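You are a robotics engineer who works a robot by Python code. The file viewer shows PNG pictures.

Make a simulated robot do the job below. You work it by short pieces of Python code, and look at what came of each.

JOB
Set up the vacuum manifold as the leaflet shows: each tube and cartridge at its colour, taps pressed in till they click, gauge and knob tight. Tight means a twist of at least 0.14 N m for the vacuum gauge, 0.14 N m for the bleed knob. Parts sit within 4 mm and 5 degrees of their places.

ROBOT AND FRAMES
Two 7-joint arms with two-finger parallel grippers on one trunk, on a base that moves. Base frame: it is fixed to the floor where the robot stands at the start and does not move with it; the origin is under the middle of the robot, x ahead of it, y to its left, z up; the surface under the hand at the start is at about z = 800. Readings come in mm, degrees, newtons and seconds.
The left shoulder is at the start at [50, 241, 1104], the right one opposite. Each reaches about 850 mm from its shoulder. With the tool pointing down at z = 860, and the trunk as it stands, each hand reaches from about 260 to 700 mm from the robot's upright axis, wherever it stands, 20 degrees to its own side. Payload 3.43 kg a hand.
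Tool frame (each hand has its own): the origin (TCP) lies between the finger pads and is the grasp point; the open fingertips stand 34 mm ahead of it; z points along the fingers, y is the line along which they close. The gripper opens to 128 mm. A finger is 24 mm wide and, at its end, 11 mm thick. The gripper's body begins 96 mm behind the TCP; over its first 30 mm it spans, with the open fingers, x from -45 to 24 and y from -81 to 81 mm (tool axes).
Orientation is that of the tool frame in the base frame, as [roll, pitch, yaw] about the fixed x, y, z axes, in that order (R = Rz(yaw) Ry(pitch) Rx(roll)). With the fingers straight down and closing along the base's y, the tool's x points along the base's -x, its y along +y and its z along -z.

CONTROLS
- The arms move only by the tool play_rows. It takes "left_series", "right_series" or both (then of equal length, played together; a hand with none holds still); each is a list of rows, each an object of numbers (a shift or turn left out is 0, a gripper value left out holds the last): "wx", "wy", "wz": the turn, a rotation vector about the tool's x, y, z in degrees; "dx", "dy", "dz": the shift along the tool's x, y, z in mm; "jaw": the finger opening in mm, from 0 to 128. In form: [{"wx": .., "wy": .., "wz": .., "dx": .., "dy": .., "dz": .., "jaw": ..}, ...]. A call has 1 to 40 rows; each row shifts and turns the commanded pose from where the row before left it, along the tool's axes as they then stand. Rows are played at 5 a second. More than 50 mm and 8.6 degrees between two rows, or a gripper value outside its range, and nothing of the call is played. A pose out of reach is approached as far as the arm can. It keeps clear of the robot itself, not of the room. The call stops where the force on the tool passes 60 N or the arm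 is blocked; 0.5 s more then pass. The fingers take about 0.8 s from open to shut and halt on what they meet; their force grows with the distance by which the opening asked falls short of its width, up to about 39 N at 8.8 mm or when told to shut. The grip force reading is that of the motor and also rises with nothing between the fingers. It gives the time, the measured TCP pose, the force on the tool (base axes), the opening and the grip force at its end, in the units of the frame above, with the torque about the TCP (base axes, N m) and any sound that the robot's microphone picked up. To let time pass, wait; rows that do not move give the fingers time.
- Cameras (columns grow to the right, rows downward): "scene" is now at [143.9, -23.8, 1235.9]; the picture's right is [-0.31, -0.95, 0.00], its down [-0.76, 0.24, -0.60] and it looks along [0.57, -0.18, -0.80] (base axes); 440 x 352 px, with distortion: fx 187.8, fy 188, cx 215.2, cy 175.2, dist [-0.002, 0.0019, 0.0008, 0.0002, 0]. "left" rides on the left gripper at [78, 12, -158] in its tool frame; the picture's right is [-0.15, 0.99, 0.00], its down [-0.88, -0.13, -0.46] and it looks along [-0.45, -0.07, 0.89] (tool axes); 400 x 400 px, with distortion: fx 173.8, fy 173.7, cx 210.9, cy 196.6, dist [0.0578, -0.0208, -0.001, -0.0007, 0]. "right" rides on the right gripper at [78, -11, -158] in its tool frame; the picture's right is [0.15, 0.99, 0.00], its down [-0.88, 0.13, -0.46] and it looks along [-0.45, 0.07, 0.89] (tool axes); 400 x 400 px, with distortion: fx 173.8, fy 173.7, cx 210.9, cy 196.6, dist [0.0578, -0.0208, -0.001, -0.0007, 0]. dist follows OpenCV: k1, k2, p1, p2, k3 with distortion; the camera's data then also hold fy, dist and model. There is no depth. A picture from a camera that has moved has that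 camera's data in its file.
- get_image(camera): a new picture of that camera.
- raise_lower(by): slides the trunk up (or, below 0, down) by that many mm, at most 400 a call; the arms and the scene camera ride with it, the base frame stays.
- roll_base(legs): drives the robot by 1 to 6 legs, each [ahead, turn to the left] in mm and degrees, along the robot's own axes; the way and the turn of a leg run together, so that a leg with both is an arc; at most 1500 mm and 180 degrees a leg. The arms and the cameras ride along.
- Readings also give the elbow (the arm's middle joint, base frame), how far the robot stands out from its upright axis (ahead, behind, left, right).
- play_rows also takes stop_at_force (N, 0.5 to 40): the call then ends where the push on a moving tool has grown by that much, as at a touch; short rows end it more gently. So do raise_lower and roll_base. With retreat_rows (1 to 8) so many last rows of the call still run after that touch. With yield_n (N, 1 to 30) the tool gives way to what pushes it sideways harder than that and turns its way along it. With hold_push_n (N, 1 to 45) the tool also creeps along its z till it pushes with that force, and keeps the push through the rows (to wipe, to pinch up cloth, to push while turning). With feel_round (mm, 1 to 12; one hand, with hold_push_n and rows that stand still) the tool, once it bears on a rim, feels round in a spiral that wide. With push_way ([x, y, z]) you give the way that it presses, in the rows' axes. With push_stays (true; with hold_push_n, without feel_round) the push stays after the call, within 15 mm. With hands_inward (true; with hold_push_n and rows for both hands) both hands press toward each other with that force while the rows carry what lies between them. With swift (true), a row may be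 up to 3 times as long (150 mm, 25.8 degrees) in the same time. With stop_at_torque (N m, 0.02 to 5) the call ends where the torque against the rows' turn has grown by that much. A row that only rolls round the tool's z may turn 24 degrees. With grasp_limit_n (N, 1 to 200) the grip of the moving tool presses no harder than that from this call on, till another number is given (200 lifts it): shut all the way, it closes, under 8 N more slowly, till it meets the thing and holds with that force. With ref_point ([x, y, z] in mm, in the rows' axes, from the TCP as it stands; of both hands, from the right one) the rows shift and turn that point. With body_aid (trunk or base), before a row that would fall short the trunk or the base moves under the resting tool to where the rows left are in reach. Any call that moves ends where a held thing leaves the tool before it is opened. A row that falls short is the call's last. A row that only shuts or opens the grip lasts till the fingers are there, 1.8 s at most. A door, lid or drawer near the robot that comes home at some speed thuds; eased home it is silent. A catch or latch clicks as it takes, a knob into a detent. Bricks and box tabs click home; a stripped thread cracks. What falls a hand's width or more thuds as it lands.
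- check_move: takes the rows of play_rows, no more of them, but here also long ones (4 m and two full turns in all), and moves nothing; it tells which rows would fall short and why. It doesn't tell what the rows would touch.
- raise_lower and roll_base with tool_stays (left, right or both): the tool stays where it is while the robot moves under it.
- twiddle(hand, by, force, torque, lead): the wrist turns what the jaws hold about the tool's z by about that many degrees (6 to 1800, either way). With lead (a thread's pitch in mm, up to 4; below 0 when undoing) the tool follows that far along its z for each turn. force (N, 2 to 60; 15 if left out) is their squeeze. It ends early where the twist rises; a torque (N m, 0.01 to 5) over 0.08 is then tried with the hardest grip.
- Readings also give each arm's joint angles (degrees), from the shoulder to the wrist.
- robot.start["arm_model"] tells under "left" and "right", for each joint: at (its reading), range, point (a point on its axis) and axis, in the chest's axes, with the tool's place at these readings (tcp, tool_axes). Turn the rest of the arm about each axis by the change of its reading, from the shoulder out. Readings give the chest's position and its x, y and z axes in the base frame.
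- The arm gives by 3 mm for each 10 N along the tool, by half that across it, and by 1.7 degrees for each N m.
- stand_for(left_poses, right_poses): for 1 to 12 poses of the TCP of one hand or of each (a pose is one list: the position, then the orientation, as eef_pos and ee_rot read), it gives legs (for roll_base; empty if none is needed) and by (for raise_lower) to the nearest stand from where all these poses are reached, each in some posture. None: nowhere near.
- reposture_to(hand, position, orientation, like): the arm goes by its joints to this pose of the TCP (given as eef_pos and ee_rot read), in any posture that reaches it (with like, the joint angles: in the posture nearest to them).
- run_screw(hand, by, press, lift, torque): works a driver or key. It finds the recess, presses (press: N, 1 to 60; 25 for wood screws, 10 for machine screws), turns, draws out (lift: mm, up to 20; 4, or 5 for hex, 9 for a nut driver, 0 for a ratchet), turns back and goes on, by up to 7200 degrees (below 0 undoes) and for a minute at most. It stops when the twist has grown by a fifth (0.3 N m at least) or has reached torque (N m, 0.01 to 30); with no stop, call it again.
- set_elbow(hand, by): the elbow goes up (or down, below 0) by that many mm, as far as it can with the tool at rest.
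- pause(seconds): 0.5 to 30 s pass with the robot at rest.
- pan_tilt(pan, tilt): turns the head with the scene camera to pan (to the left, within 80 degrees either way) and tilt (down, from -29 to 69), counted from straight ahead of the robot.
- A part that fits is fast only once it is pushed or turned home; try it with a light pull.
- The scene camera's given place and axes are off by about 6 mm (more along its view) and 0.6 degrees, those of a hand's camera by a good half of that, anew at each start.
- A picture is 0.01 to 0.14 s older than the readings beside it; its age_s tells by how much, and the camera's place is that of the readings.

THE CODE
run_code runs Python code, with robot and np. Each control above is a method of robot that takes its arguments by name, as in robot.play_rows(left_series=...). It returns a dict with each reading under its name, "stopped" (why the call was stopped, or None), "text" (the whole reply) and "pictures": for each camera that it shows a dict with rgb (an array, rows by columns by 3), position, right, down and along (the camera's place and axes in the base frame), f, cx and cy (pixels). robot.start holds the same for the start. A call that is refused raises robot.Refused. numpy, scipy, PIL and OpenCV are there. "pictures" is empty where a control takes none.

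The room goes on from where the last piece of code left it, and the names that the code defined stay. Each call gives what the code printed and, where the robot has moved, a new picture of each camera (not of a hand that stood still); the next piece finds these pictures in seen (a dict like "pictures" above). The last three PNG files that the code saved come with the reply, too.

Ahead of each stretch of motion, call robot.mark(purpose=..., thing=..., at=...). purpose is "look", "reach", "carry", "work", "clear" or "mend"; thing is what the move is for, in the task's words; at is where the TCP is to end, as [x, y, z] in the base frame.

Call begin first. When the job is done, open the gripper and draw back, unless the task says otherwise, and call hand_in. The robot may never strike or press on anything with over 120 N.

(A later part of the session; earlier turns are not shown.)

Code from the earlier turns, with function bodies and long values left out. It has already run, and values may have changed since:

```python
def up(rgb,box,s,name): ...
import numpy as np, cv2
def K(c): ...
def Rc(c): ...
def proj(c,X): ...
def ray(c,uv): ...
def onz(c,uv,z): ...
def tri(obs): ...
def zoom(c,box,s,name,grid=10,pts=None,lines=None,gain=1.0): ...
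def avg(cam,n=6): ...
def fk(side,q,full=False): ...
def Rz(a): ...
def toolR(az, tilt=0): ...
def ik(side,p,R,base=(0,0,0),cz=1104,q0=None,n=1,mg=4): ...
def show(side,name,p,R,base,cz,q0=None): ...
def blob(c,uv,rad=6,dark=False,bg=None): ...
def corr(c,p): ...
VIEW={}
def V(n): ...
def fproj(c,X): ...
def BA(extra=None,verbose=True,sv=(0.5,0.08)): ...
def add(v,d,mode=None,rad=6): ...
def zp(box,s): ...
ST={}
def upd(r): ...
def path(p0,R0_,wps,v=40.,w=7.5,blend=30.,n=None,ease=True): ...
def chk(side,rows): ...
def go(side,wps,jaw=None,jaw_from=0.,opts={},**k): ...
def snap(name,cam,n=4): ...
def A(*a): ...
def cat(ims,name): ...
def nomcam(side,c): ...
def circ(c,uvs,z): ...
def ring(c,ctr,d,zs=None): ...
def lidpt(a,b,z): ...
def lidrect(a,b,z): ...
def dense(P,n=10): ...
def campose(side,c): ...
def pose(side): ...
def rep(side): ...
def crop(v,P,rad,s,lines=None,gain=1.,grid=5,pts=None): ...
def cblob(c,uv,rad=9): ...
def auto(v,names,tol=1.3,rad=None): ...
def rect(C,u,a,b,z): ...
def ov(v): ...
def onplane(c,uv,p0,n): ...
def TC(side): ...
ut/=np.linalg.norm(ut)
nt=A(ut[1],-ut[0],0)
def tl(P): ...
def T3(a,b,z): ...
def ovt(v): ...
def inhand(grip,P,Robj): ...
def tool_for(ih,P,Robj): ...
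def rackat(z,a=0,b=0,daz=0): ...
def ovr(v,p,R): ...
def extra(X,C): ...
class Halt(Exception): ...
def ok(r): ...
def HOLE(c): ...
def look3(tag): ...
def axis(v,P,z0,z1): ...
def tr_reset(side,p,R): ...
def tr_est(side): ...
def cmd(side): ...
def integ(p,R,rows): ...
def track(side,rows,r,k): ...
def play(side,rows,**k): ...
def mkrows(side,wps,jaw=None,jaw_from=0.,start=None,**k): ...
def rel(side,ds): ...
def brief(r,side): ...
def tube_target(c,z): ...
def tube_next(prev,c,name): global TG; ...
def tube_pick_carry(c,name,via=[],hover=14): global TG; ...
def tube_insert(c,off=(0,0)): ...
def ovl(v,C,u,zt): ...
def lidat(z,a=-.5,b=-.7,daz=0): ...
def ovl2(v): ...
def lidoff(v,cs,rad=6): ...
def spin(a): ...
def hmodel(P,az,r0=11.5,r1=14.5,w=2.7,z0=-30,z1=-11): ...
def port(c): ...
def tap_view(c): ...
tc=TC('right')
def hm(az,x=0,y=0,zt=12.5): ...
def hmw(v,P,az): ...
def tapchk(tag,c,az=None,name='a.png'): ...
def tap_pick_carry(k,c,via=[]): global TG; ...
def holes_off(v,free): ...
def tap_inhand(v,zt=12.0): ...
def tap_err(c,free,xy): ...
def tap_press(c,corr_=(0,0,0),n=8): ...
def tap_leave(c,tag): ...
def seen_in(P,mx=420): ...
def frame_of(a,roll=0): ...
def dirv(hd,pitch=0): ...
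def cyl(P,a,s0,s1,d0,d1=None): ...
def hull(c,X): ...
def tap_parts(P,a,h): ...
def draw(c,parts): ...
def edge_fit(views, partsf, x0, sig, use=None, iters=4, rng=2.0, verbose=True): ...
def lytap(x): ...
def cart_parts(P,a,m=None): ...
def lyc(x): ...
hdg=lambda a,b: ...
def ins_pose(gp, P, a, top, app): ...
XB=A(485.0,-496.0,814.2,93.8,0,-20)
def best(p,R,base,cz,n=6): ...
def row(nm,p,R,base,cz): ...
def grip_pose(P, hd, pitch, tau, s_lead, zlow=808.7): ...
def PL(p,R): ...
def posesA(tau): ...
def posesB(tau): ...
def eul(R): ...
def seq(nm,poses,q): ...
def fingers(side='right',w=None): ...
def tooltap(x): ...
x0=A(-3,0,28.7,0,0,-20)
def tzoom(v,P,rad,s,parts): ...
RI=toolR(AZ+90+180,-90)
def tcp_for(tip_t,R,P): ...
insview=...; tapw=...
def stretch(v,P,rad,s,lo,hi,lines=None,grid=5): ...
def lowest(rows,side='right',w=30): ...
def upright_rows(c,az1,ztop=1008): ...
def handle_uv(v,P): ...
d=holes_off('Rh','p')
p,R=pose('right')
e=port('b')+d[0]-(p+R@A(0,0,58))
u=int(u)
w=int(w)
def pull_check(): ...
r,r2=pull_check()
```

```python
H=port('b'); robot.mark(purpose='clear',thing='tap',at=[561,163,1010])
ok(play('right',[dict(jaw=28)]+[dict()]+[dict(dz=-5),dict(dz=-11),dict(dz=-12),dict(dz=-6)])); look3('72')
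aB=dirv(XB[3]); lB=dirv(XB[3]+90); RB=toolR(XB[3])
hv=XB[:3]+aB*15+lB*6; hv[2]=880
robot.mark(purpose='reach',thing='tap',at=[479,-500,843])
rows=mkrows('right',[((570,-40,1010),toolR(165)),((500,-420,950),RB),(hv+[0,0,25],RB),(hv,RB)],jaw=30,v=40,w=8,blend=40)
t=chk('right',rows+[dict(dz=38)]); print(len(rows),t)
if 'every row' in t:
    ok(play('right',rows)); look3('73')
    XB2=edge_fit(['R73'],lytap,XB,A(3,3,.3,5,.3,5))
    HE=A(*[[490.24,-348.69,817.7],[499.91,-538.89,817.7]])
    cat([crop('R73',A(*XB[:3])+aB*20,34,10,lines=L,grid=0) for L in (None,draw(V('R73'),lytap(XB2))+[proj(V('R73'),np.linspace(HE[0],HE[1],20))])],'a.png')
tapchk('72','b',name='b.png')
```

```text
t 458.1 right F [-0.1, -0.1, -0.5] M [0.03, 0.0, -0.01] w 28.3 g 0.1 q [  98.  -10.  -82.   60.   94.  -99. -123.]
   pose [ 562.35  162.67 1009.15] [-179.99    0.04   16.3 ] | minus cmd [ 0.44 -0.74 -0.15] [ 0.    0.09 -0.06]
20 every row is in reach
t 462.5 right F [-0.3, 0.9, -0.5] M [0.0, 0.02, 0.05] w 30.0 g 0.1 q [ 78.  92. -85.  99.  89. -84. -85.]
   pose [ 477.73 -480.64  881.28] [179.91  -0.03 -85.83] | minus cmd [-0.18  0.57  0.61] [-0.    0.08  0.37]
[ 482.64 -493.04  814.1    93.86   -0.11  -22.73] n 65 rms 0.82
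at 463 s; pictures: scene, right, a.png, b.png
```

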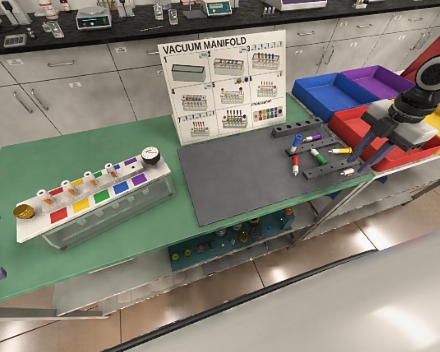

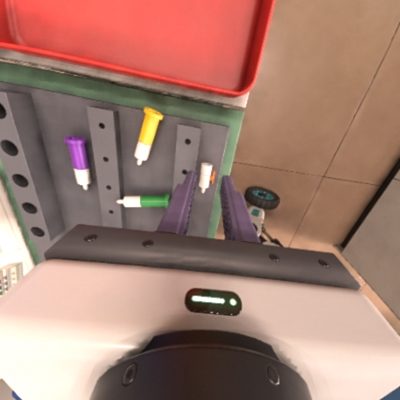

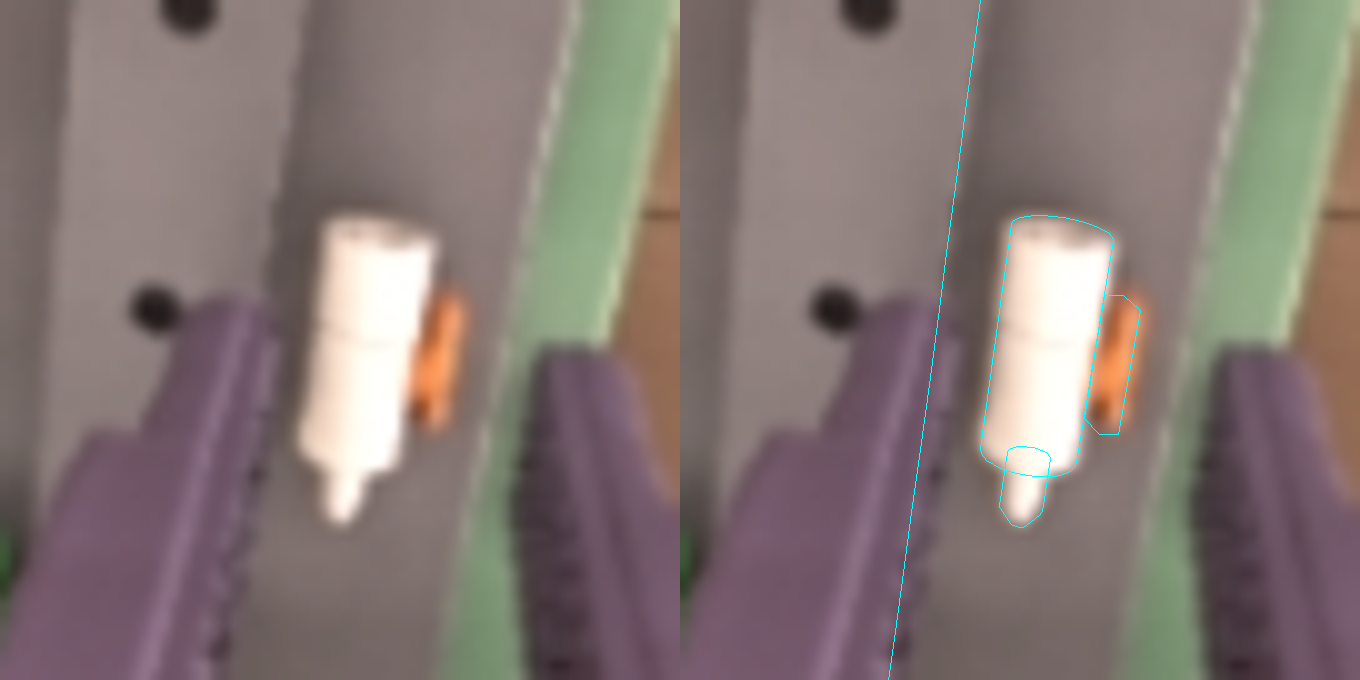

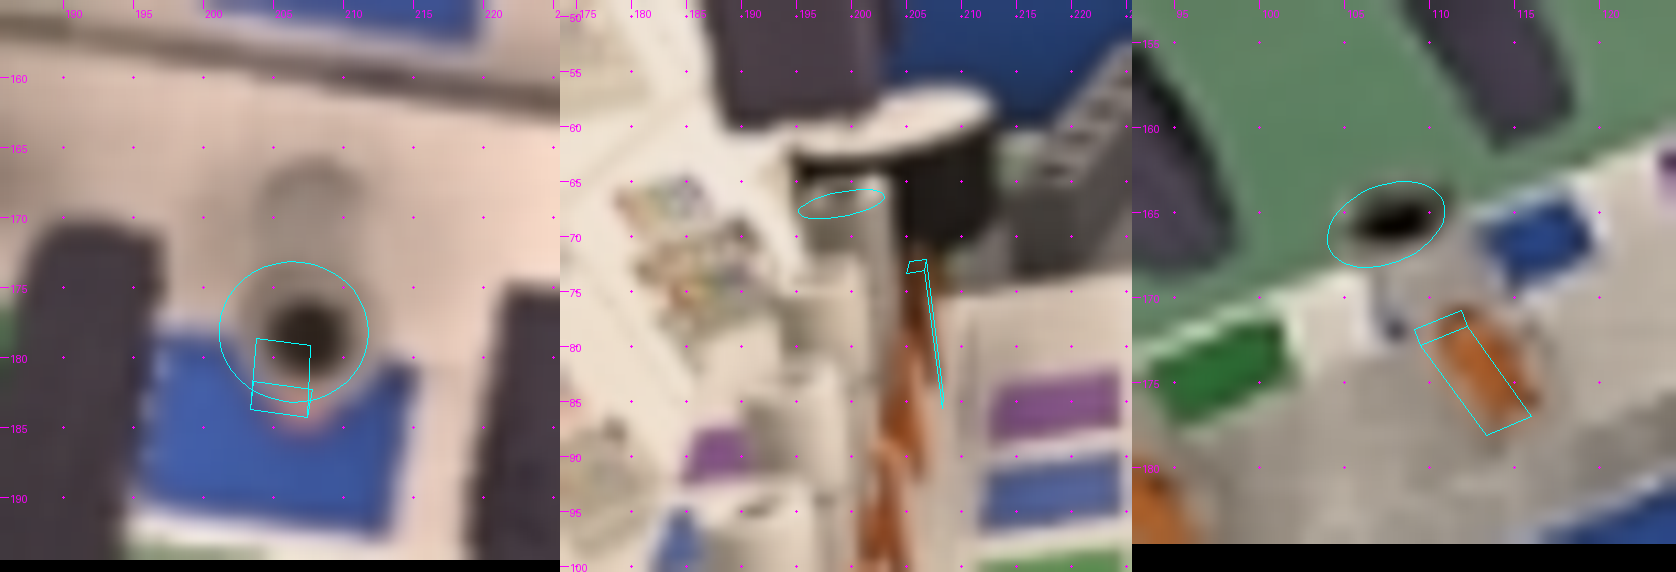

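```python
XB=XB2.copy(); aB=dirv(XB[3]); lB=dirv(XB[3]+90); RB=toolR(XB[3])
def BP(s,l,z): P=XB[:3]+aB*s+lB*l; P[2]=z; return P
pm,_=pose('right'); pc,_=cmd('right'); off=(pc-pm)*.7
r=play('right',mkrows('right',[(BP(17,5.5,853.2)+off,RB)],v=9),stop_at_force=3)
if r['stopped']: raise Halt('touch')
robot.mark(purpose='work',thing='tap',at=BP(17,17,853).round().tolist())
r=play('right',rel('right',[lB*2.5,lB*3.5,lB*3.5,lB*2]),stop_at_force=4); look3('74')
x0=XB.copy(); x0[:3]+=lB*6.5
XB3=edge_fit(['R74'],lytap,x0,A(3,3,.3,8,.3,5)); print((XB3[:3]-XB[:3])@lB)
cat([crop('R74',A(*XB[:3])+aB*15+lB*8,34,10,lines=L,grid=0) for L in (None,draw(V('R74'),lytap(XB3)+fingers())+[proj(V('R74'),np.linspace(HE[0],HE[1],20))])],'a.png')
```

```text
t 464.6 right F [-0.3, -0.3, -0.1] M [0.02, 0.01, 0.06] w 30.0 g 0.0 q [ 76.  92. -87. 100.  88. -79. -84.]
    stopped in row 6 (right hand): the force on the tool changed by as much as was asked; the commanded pose now lies on the row's line, as far along as the tool got
   pose [ 476.3  -474.79  854.18] [179.97  -0.17 -85.9 ] | minus cmd [ 0. -0.  0.] [-0.16  0.04  0.24]
Traceback (most recent call last):
  File "code130", line 5, in <module>
    if r['stopped']: raise Halt('touch')
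                     ^^^^^^^^^^^^^^^^^^^
Halt: touch
at 465 s; pictures: scene, right
```

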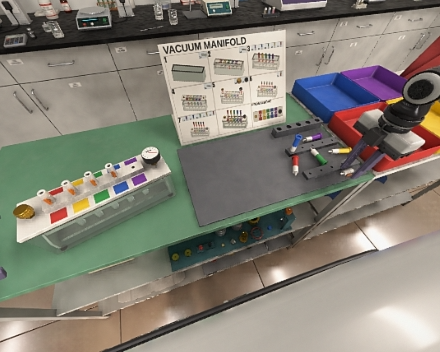

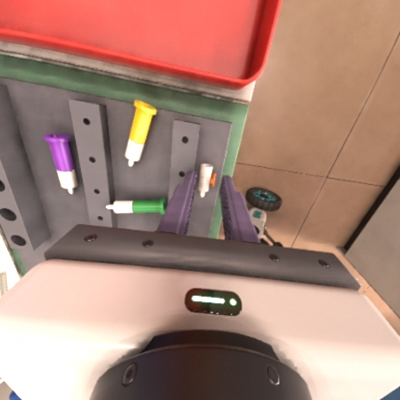

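```python
robot.mark(purpose='work',thing='tap',at=BP(17,17,854).round().tolist())
r=play('right',rel('right',[lB*2.5+[0,0,.5],lB*3.5,lB*3.5,lB*2.5+[0,0,-.7]]),stop_at_force=4); look3('74')
x0=XB.copy(); x0[:3]+=lB*6
XB3=edge_fit(['R74'],lytap,x0,A(3,3,.3,8,.3,5)); print((XB3[:3]-XB[:3])@lB)
cat([crop('R74',A(*XB[:3])+aB*15+lB*8,34,10,lines=L,grid=0) for L in (None,draw(V('R74'),lytap(XB3)+fingers())+[proj(V('R74'),np.linspace(HE[0],HE[1],20))])],'a.png')
```

```text
t 466.2 right F [0.7, 0.3, 0.2] M [-0.03, -0.02, 0.01] w 30.2 g 0.6 q [ 75.  94. -87. 102.  88. -78. -84.]
    stopped in row 4 (right hand): the force on the tool changed by as much as was asked; the commanded pose now lies on the row's line, as far along as the tool got
   pose [ 466.21 -477.46  855.51] [-179.61   -0.23  -86.  ] | minus cmd [0. 0. 0.] [-0.18 -0.35  0.15]
[ 478.94 -494.84  814.11  100.95   -0.09  -50.13] n 57 rms 1.22
3.8082597691518982
at 466 s; pictures: scene, right, a.png
```

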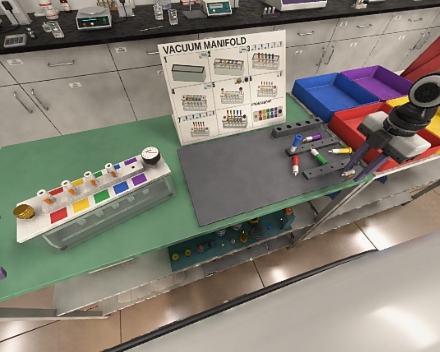

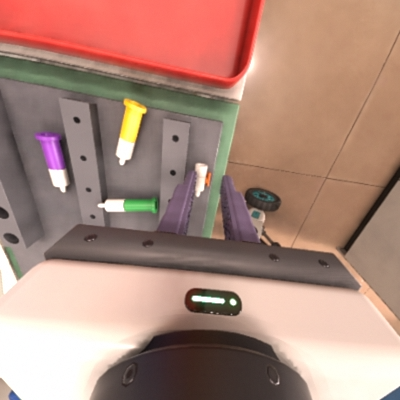

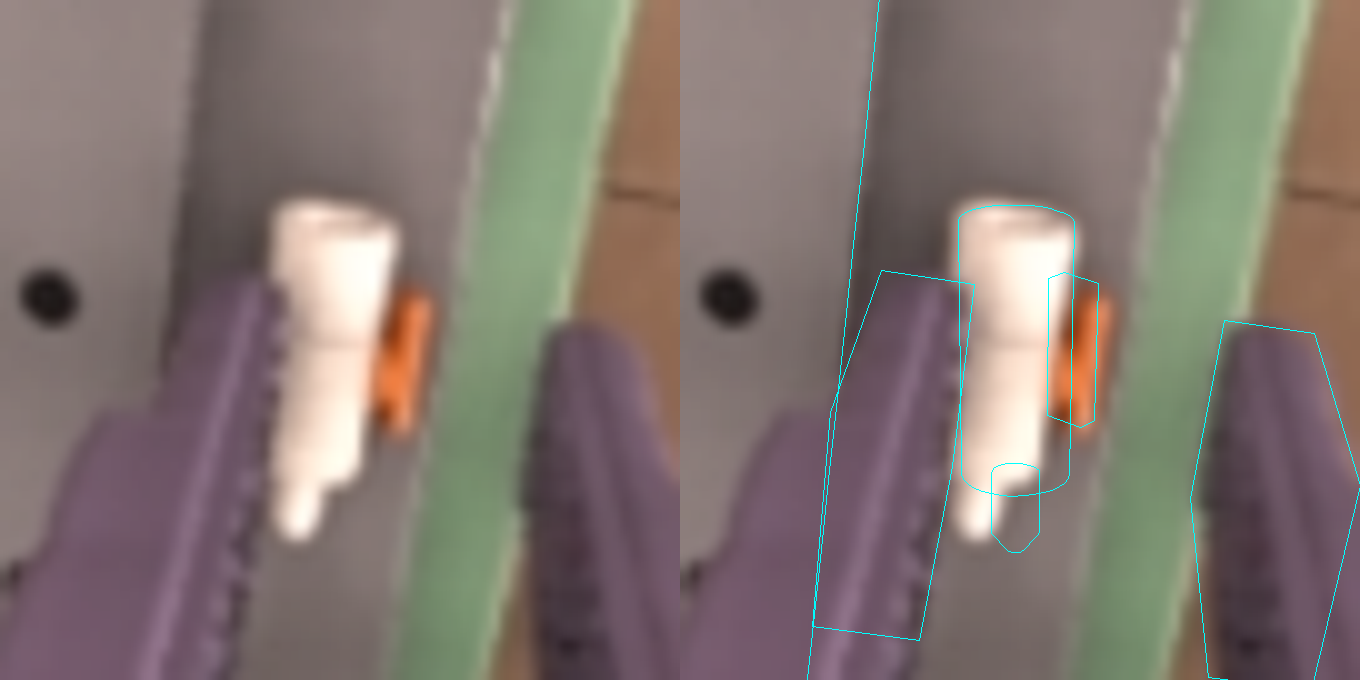

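```python
c=V('R74'); u,w=proj(c,A(*XB[:3])+aB*15+lB*8)[0]; u=int(u);w=int(w); Z=zp((u-34,w-34),10)
t0=onz(c,Z(337,218),814.6); t1=onz(c,Z(296,540),814.6); print(t0,t1,hdg(t0,t1),np.linalg.norm(t1-t0))
for X,Y in ((205,0),(195,130),(187,220),(177,290),(168,370)):
    e=onz(c,Z(X,Y),819.6); print(e.round(1),'dist to axis',((t0-e)@lB).round(1))
p,R=pose('right'); print('tap in tool',R.T@(t0-p),'holder in tool',R.T@(onz(c,Z(177,290),819.6)-p))
print('hole',onz(c,Z(49,298),819.6))
print(tri([(V('R74'),Z(49,298)),(V('R60'),(236,173)),(V('R58'),(180,169.3))]))
print('mat edge',onz(c,Z(470,180),807.5),onz(c,Z(425,430),807.5))
```

```text
[ 478.94 -495.41  814.6 ] [ 475.81 -451.5   814.6 ] 94.07893748697983 44.01605986139958
[ 498.  -517.8  819.6] dist to axis 17.5
[ 496.8 -503.4  819.6] dist to axis 17.3
[ 496.1 -492.7  819.6] dist to axis 17.3
[ 496.  -484.   819.6] dist to axis 17.8
[ 495.5 -473.6  819.6] dist to axis 18.0
tap in tool [ 18.62 -11.16  41.06] holder in tool [  8.43 -28.99  36.14]
hole [ 510.78 -479.56  819.6 ]
(array([ 510.98, -479.81,  819.03]), [0.5, 1.0, 0.7])
mat edge [ 463.8  -501.61  807.5 ] [ 461.99 -467.7   807.5 ]
at 466 s; pictures: none, as the robot has not moved
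```

```python
r=play('right',[dict(dy=-2.3,dz=1.2),dict(dz=1.1),dict(dy=1.5,dz=.7),dict(dy=1.5,dz=.6),dict()],stop_at_force=4)
if not r['stopped']:
    p,R=pose('right'); sx=(R.T@(t0-p))[0]+3.3; print(sx)
    robot.mark(purpose='reach',thing='tap',at=[476,-499,843])
    r=play('right',[dict(dy=-2.2,dx=1),dict(dx=sx*.5-.5,dy=-2.2,jaw=25.5),dict(dx=sx*.5-.5,dy=-2.2,jaw=21)],stop_at_force=4)
look3('75')
x0=A(t0[0],t0[1],814.6,94,0,-20); x0[:3]+=lB*3
cat([crop('R75',A(*x0[:3])+aB*15,34,10,lines=L,grid=0) for L in (None,draw(V('R75'),lytap(x0)+fingers())+[proj(V('R75'),np.linspace(A(498,-517.8,819.6),A(495.2,-470,819.6),20))])],'a.png')
```

```text
t 467.5 right F [-0.1, -0.3, 1.0] M [0.02, -0.05, 0.01] w 30.2 g 0.4 q [ 75.  94. -87. 102.  88. -78. -84.]
   pose [ 465.7  -476.87  850.15] [179.87  -0.05 -85.97] | minus cmd [ 0.09  0.32 -0.88] [-0.02  0.17  0.17]
22.683076418779763
t 469.1 right F [0.1, 0.0, -0.1] M [0.01, -0.01, 0.0] w 21.4 g 0.0 q [ 74.  92. -86.  96.  89. -78. -88.]
   pose [ 473.52 -497.87  849.53] [179.8    0.07 -85.93] | minus cmd [-0.14  1.   -1.01] [0.08 0.23 0.2 ]
at 469 s; pictures: scene, right, a.png
```

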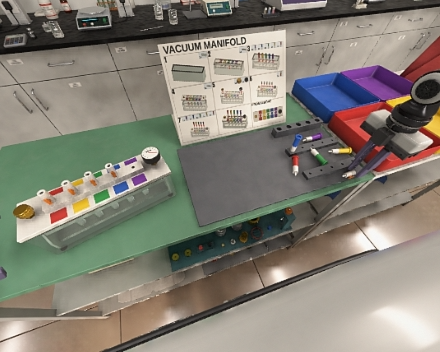

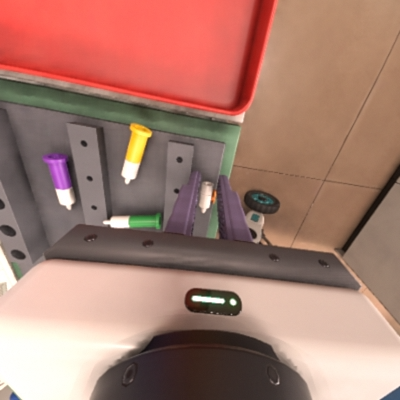

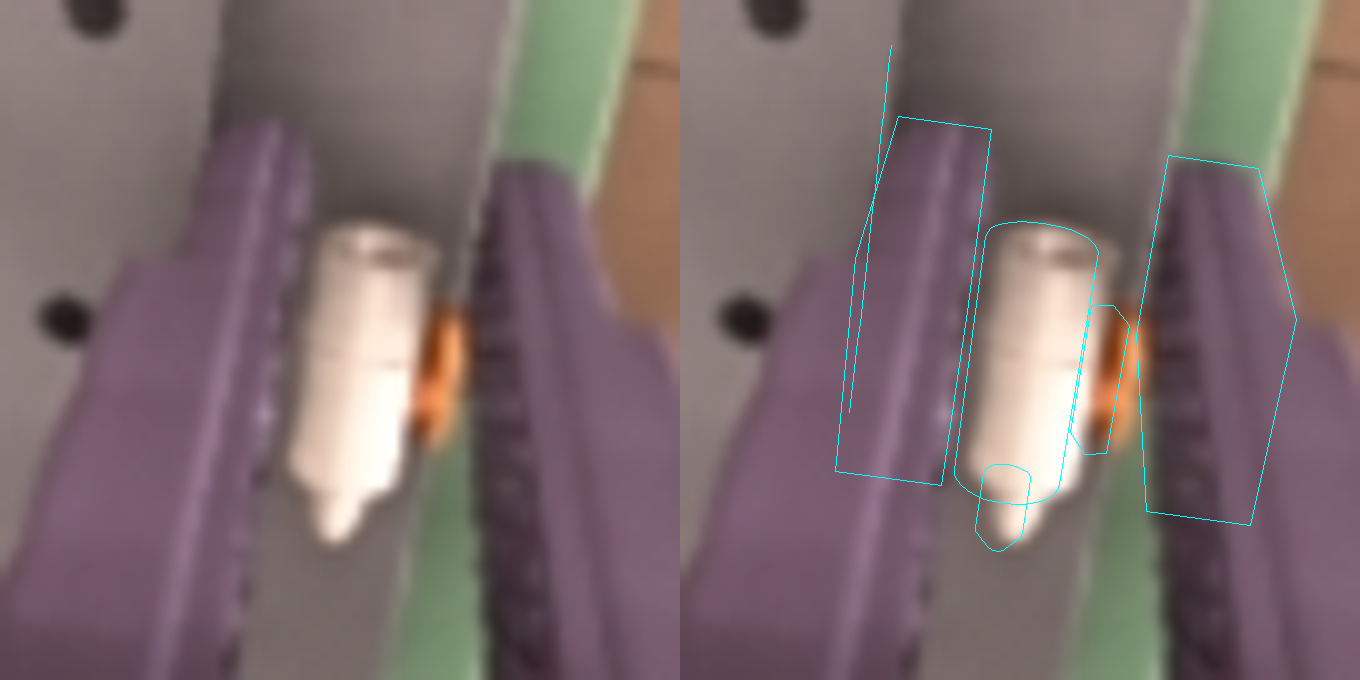

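```python
r=ok(play('right',[dict(dz=3.5,dy=.4),dict(dz=2.5),dict(dz=1.5)],stop_at_force=4))
ok(play('right',[dict(jaw=0)])); look3('76'); GB=pose('right')
if not 11<ST['right_width']<16: raise Halt('width')
robot.mark(purpose='carry',thing='tap',at=[579,97,967])
ok(play('right',[dict(dz=-3),dict(dz=-6),dict(dz=-9)])); look3('77')
x0=A(-3.7,.3,27.7,0,0,-20)
cat([tzoom(v,A(-20,0,29),26,11,tooltap(x0)) for v in('R66','R76','R77')],'a.png')
```

```text
t 470.2 right F [-0.1, 0.9, -0.9] M [-0.01, 0.03, 0.01] w 21.4 g 0.1 q [ 74.  92. -87.  96.  89. -77. -88.]
   pose [ 475.2  -499.35  842.82] [179.85  -0.01 -86.02] | minus cmd [ 1.45 -0.33 -0.17] [-0.    0.17  0.1 ]
t 470.9 right F [-0.2, 0.4, -0.7] M [-0.02, -0.01, 0.01] w 13.1 g 38.9 q [ 74.  92. -87.  96.  89. -77. -88.]
    right_mean force: [0.13, -0.18, -0.09]
   pose [ 475.16 -499.44  842.72] [179.83  -0.01 -86.02] | minus cmd [ 1.13 -0.34 -0.21] [-0.    0.14  0.09]
t 472.0 right F [-0.1, 0.2, 0.8] M [0.02, 0.01, -0.01] w 13.1 g 38.7 q [ 75.  93. -85.  97.  90. -80. -88.]
   pose [ 474.36 -499.56  860.46] [179.88   0.1  -85.94] | minus cmd [ 0.27 -0.39 -0.39] [0.1  0.09 0.16]
at 472 s; pictures: scene, right, a.png
```

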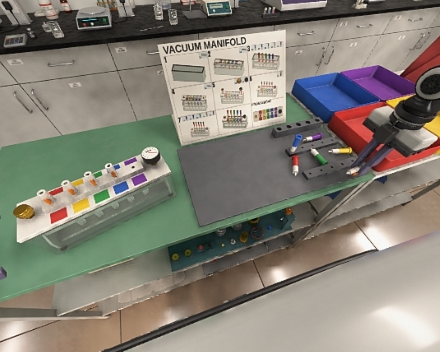

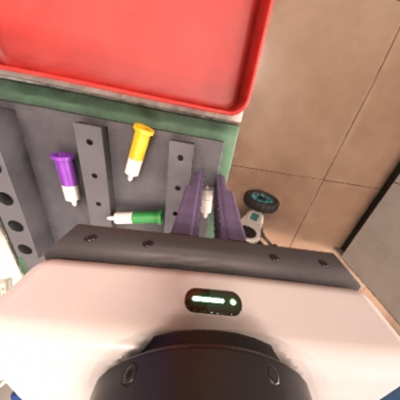

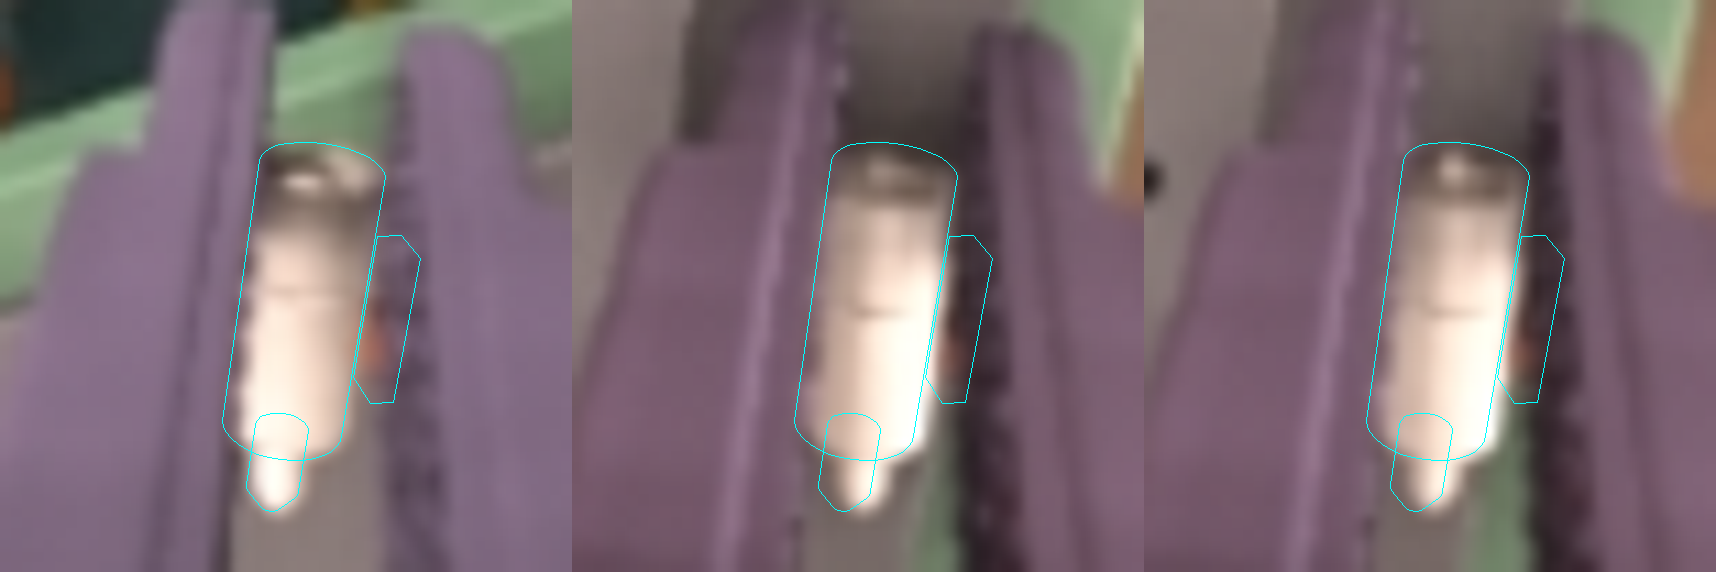

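```python
TIPB=A(-48.6,2.4,28.4); RIB=RI@Rz(2.5); H=port('p')+[1.3,.3,0]
hov=tcp_for(TIPB,RIB,H+[0,0,9]); print(hov)
p,R=cmd('right')
rows=mkrows('right',[((485,-470,925),toolR(75)),((540,-250,990),toolR(-10,-15)),((590,-40,1012),toolR(-62,-72)),(hov+[0,0,27],RIB),(hov,RIB)],v=30,w=7.8,blend=30)
t=chk('right',rows+[dict(dx=-18)]); print(len(rows),t)
if 'every row' in t:
    ok(play('right',rows)); look3('78')
    aT=A(-1,.045,0); aT/=np.linalg.norm(aT)
    insview('78','p',tapw(TIPB-aT*44.5,aT))
```

```text
[580.76  97.09 985.06]
31 every row is in reach
t 478.6 right F [0.0, 0.6, 0.2] M [-0.02, -0.01, 0.0] w 13.1 g 38.6 q [ 52.  24. -56.  72. 142. -68.  96.]
   pose [579.31  95.78 985.88] [-85.8  -87.49  12.22] | minus cmd [-0.97 -1.1   0.39] [ 0.14  0.06 -0.1 ]
at 479 s; pictures: scene, right, a.png, b.png
```

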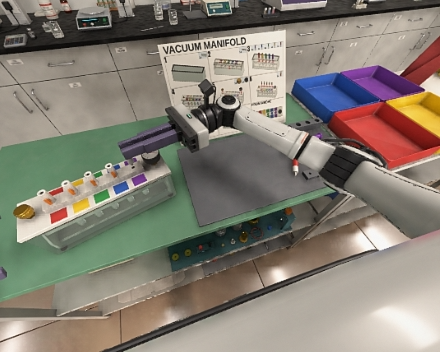

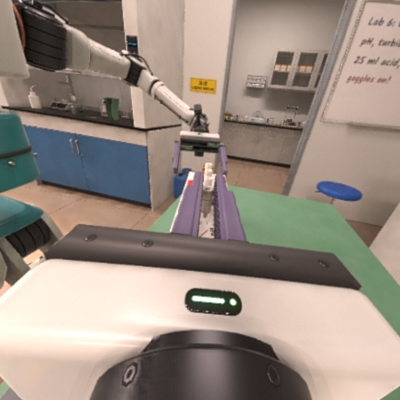

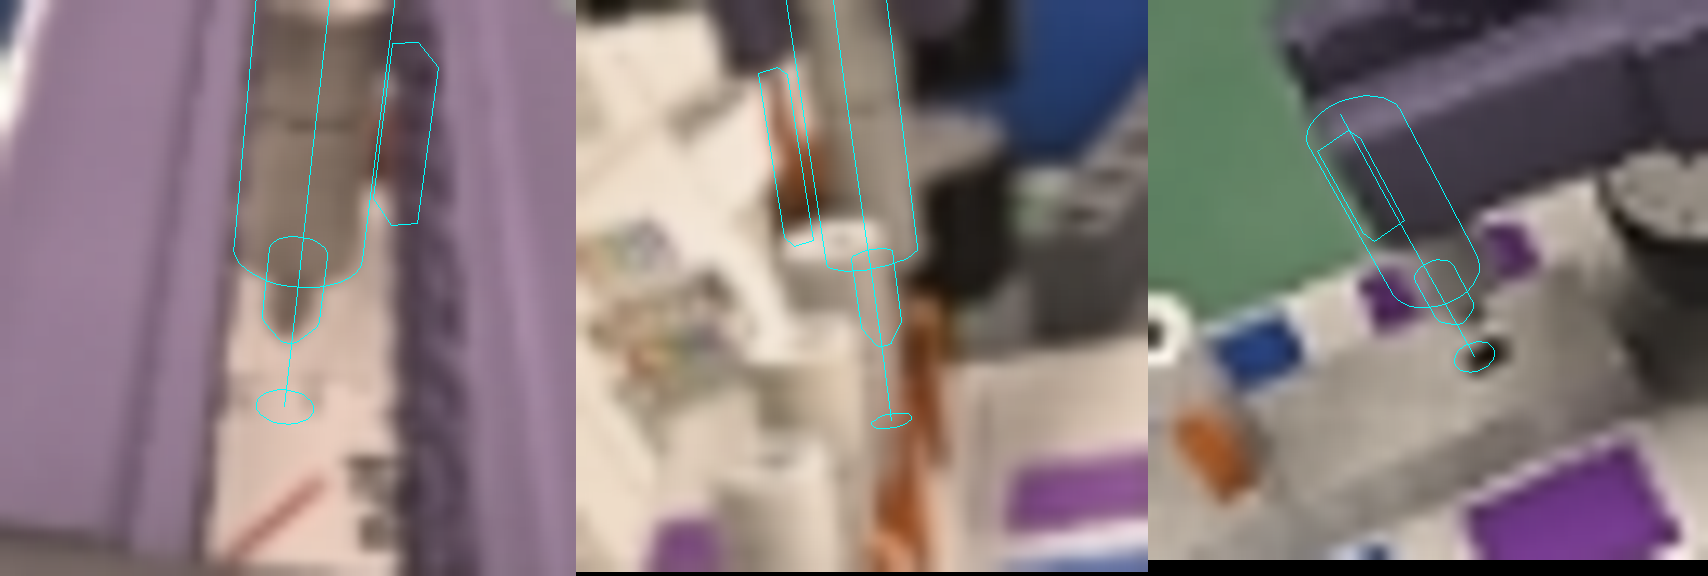

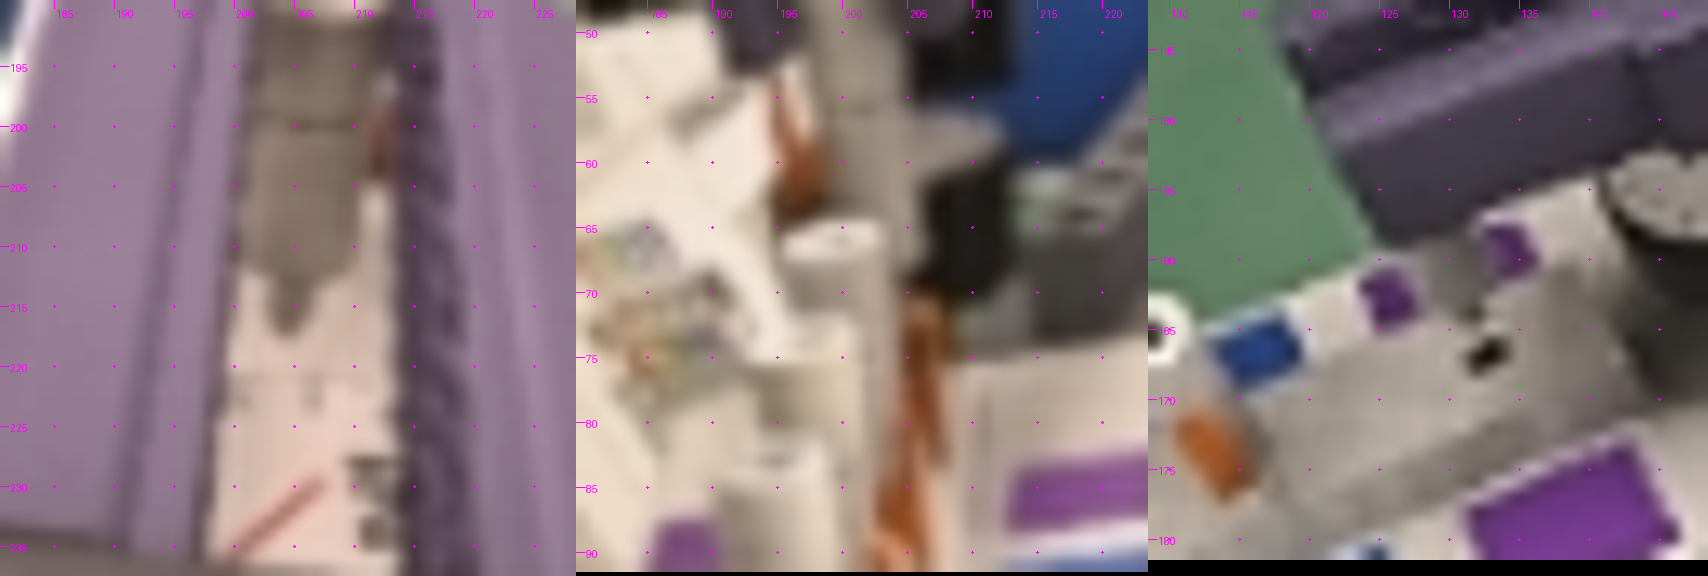

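```python
rows=rel('right',[1.2*nt+1.0*ut+[0,0,-3],[0,0,-3],[0,0,-2]]+[[0,0,-1.5]]*6)
r=play('right',rows,stop_at_force=2.5); look3('79'); insview('79','p',tapw(TIPB-aT*44.5,aT))
p,R=pose('right'); print('tip',p+R@TIPB,port('p'))
```

```text
t 480.8 right F [-0.2, 0.6, 0.1] M [-0.02, 0.01, 0.04] w 13.0 g 39.5 q [ 51.  23. -56.  70. 141. -69.  94.]
   pose [581.35  98.85 968.85] [-87.75 -87.58  14.25] | minus cmd [0.18 0.59 0.29] [ 0.08 -0.05 -0.01]
tip [573.59 126.25 920.24] [571.67 124.1  927.4 ]
at 481 s; pictures: scene, right, a.png, b.png
```

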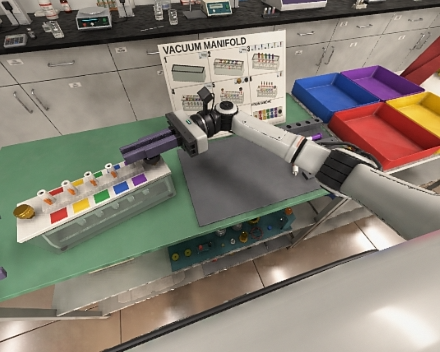

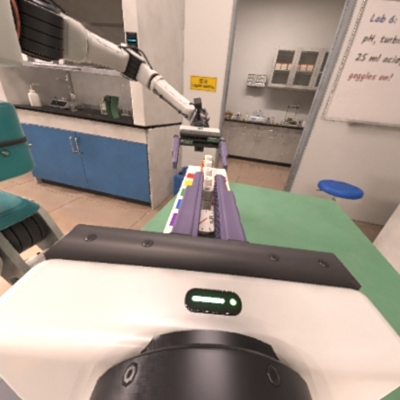

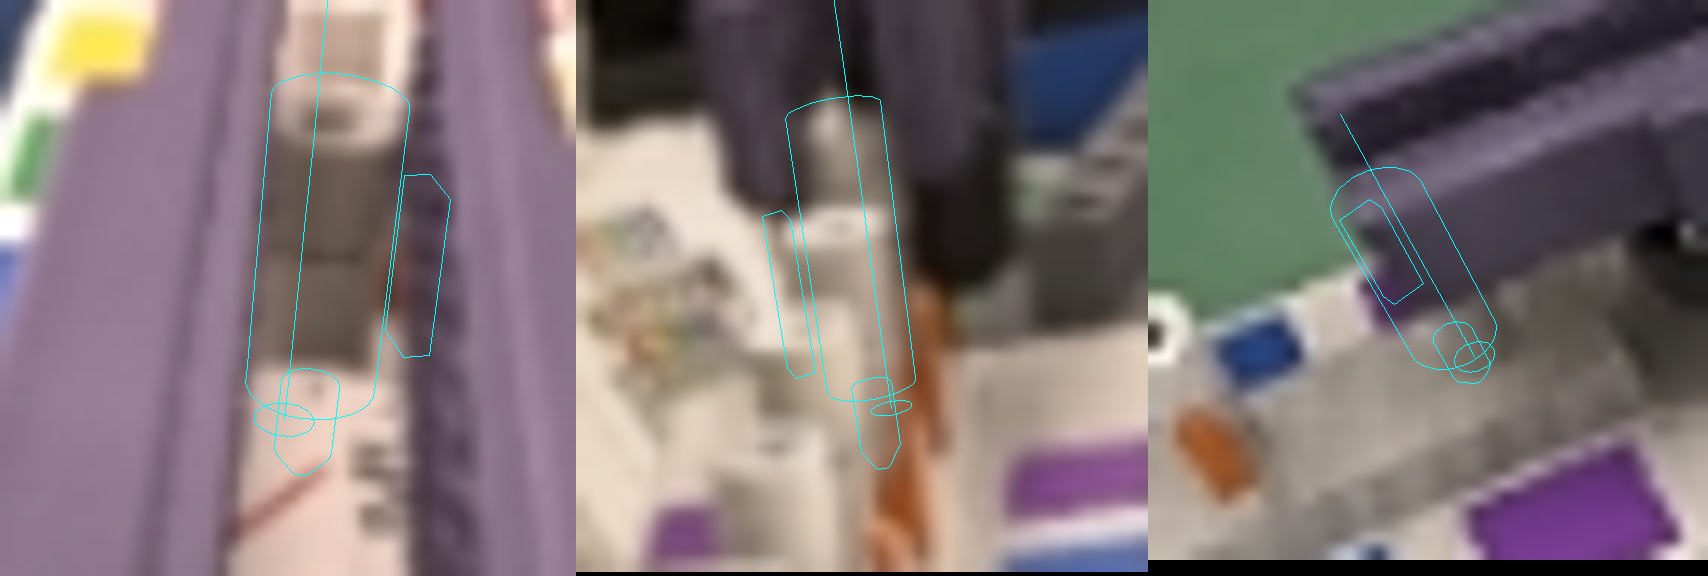

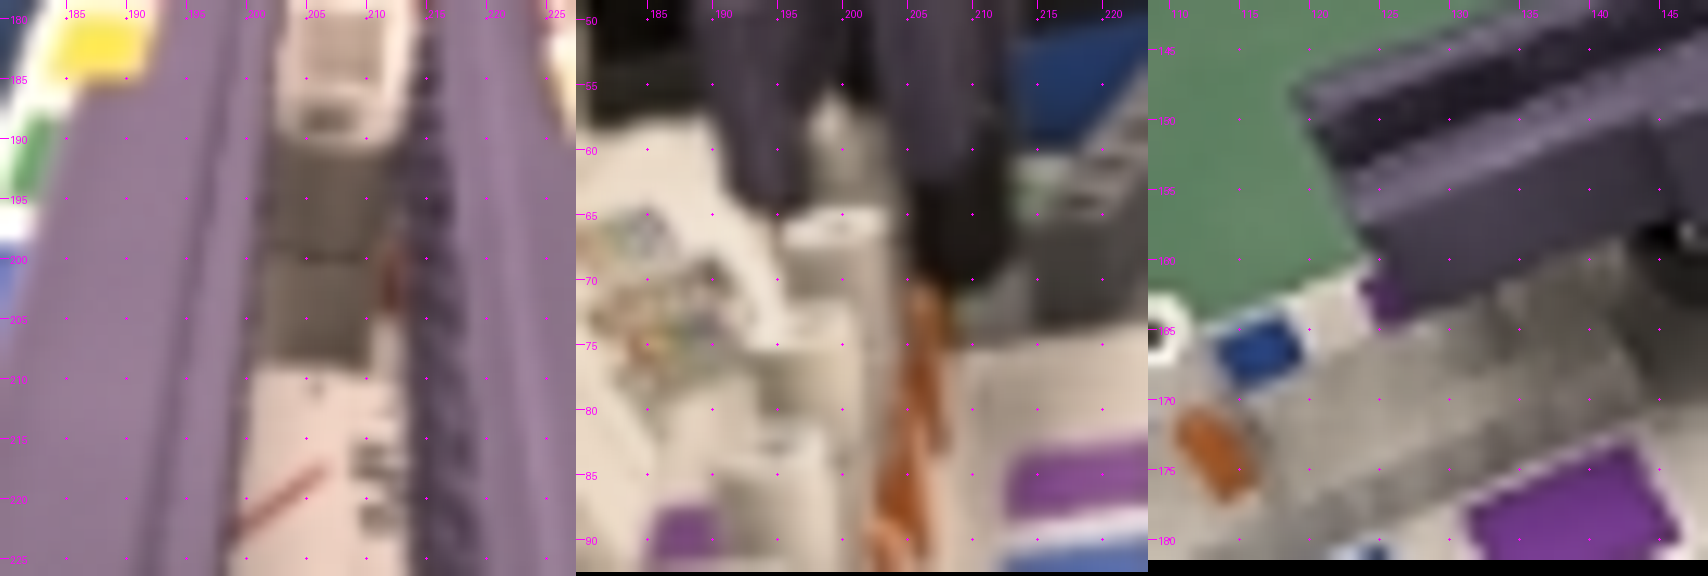

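```python
rows=[dict(jaw=26),dict()]+upright_rows('p',33); print(len(rows),lowest(rows,w=26)); t=chk('right',rows); print(t)
if 'every row' in t:
    robot.mark(purpose='reach',thing='tap',at=[573,124,982])
    ok(play('right',rows)); look3('80'); tapchk('80','p',az=33-180)
```

```text
24 [956. 956. 962. 976. 981. 979. 976. 974. 973. 972. 971. 972. 971. 970. 969. 969. 970. 970. 971. 971. 972. 973. 974. 974.]
every row is in reach
t 486.4 right F [0.0, 0.1, -0.4] M [-0.01, 0.02, -0.01] w 26.5 g 0.0 q [ 98.  -3. -83.  67.  95. -99.  40.]
   pose [ 571.57  124.66 1007.8 ] [-179.87   -0.2  -146.86] | minus cmd [-0.8   0.18 -0.1 ] [-0.21  0.09  0.11]
at 486 s; pictures: scene, right, a.png
```

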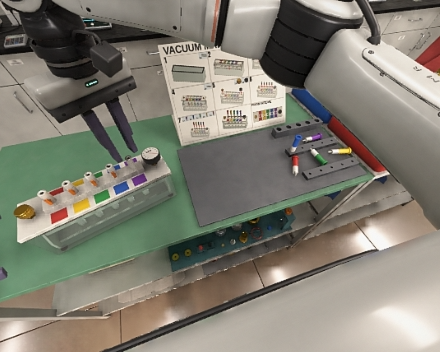

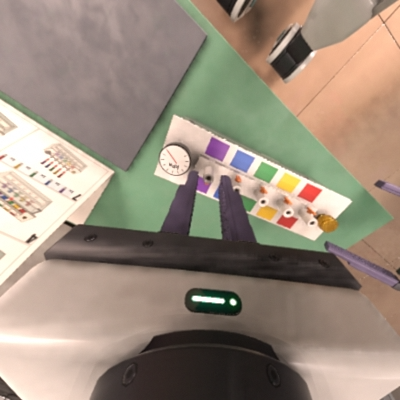

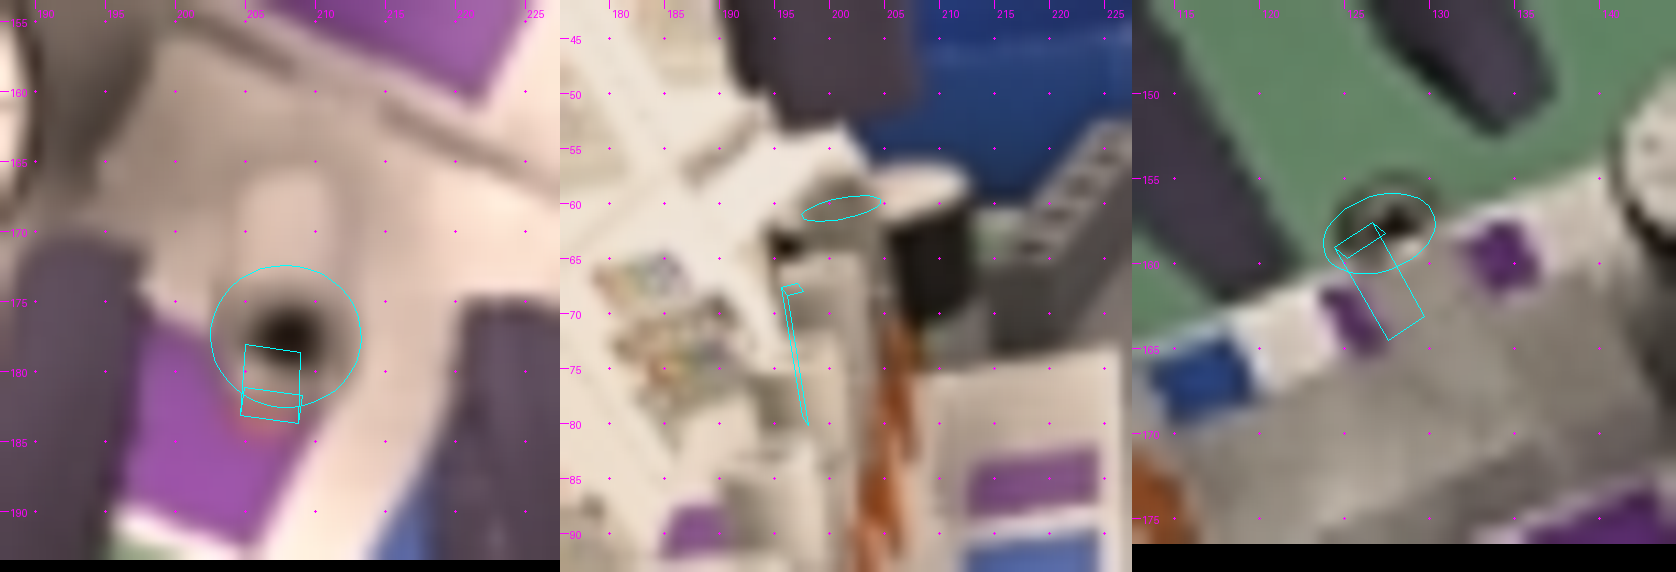

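```python
c=V('R80'); uv=blob(VIEW['R80'][1],(208.1,177.8),4,dark=True); Pk=onz(c,uv,961); print(uv,Pk,Pk-port('p'))
g=A(Pk[0]+.2,Pk[1]-.2,982)
ok(play('right',mkrows('right',[(g,toolR(31))],v=12,jaw=22),stop_at_force=4)); snap('R81','right')
P_,uv=tap_inhand('R81',21); print('socket in tool',P_)
if abs(P_[1])>2.5 or abs(P_[0])>3: raise Halt('off')
robot.mark(purpose='work',thing='tap',at=[573,124,980])
ok(play('right',[dict(dx=P_[0]*.6,dy=P_[1]*.6,jaw=18),dict(jaw=0)]))
r=play('right',spin(-165.5),stop_at_torque=.12); look3('82'); snap('S82','scene',12)
for x in 'rygbp':
    P=A(*port(x)[:2],942)-11.5*nt; uv,s=handle_uv('S82',P); Q=onplane(V('S82'),uv,P,nt); print(x,uv.round(2),int(s),'u off',((Q-P)@ut).round(2),'z off',(Q-P)[2].round(2))
zoom(VIEW['S82'][1],(60,140,170,205),14,'a.png',grid=10)
u,w=proj(tc,A(0,0,25))[0]; u=int(u);w=int(w)
cat([zoom(VIEW[v][1],(u-20,w-16,u+20,w+24),14,'/tmp/t.bmp',grid=0,lines=L) for v,L in (('R81',None),('R82',None),('R82',hm(180,0,0,21)))],'b.png')
```

```text
[208.18 177.66] [570.93 123.94 961.  ] [-0.74 -0.17 33.6 ]
t 487.9 right F [0.3, 0.1, -0.1] M [-0.01, 0.0, 0.01] w 22.4 g 0.1 q [ 95.  -2. -84.  69.  93. -97.  43.]
   pose [572.42 123.13 981.59] [-179.99   -0.01 -148.86] | minus cmd [ 1.09 -0.54 -0.33] [-0.01 -0.02  0.14]
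socket in tool [-1.49 -0.13 21.  ]
t 488.9 right F [-0.3, -0.8, 0.0] M [0.01, 0.02, -0.01] w 13.1 g 38.6 q [ 95.  -2. -84.  69.  93. -97.  42.]
   pose [573.1  123.53 983.27] [-179.87   -0.   -148.98] | minus cmd [ 0.85 -0.47  1.14] [-0.13 -0.09  0.03]
t 491.1 right F [0.1, -0.3, -0.7] M [-0.01, -0.03, 0.04] w 13.1 g 38.7 q [  94.   -3.  -83.   69.   92.  -98. -123.]
   pose [571.7  122.89 983.62] [-179.97    0.02   16.5 ] | minus cmd [-0.35 -1.    1.21] [-0.02  0.02 -0.02]
r [ 47.51 200.52] 3886 u off -0.73 z off -0.52
y [ 71.35 190.48] 3319 u off -2.29 z off 0.11
g [ 92.61 181.97] 1880 u off -1.34 z off -0.46
b [112.99 173.81] 1086 u off -1.51 z off -1.04
p [131.22 165.76] 602 u off -0.56 z off 0.59
at 491 s; pictures: scene, right, a.png, b.png
```

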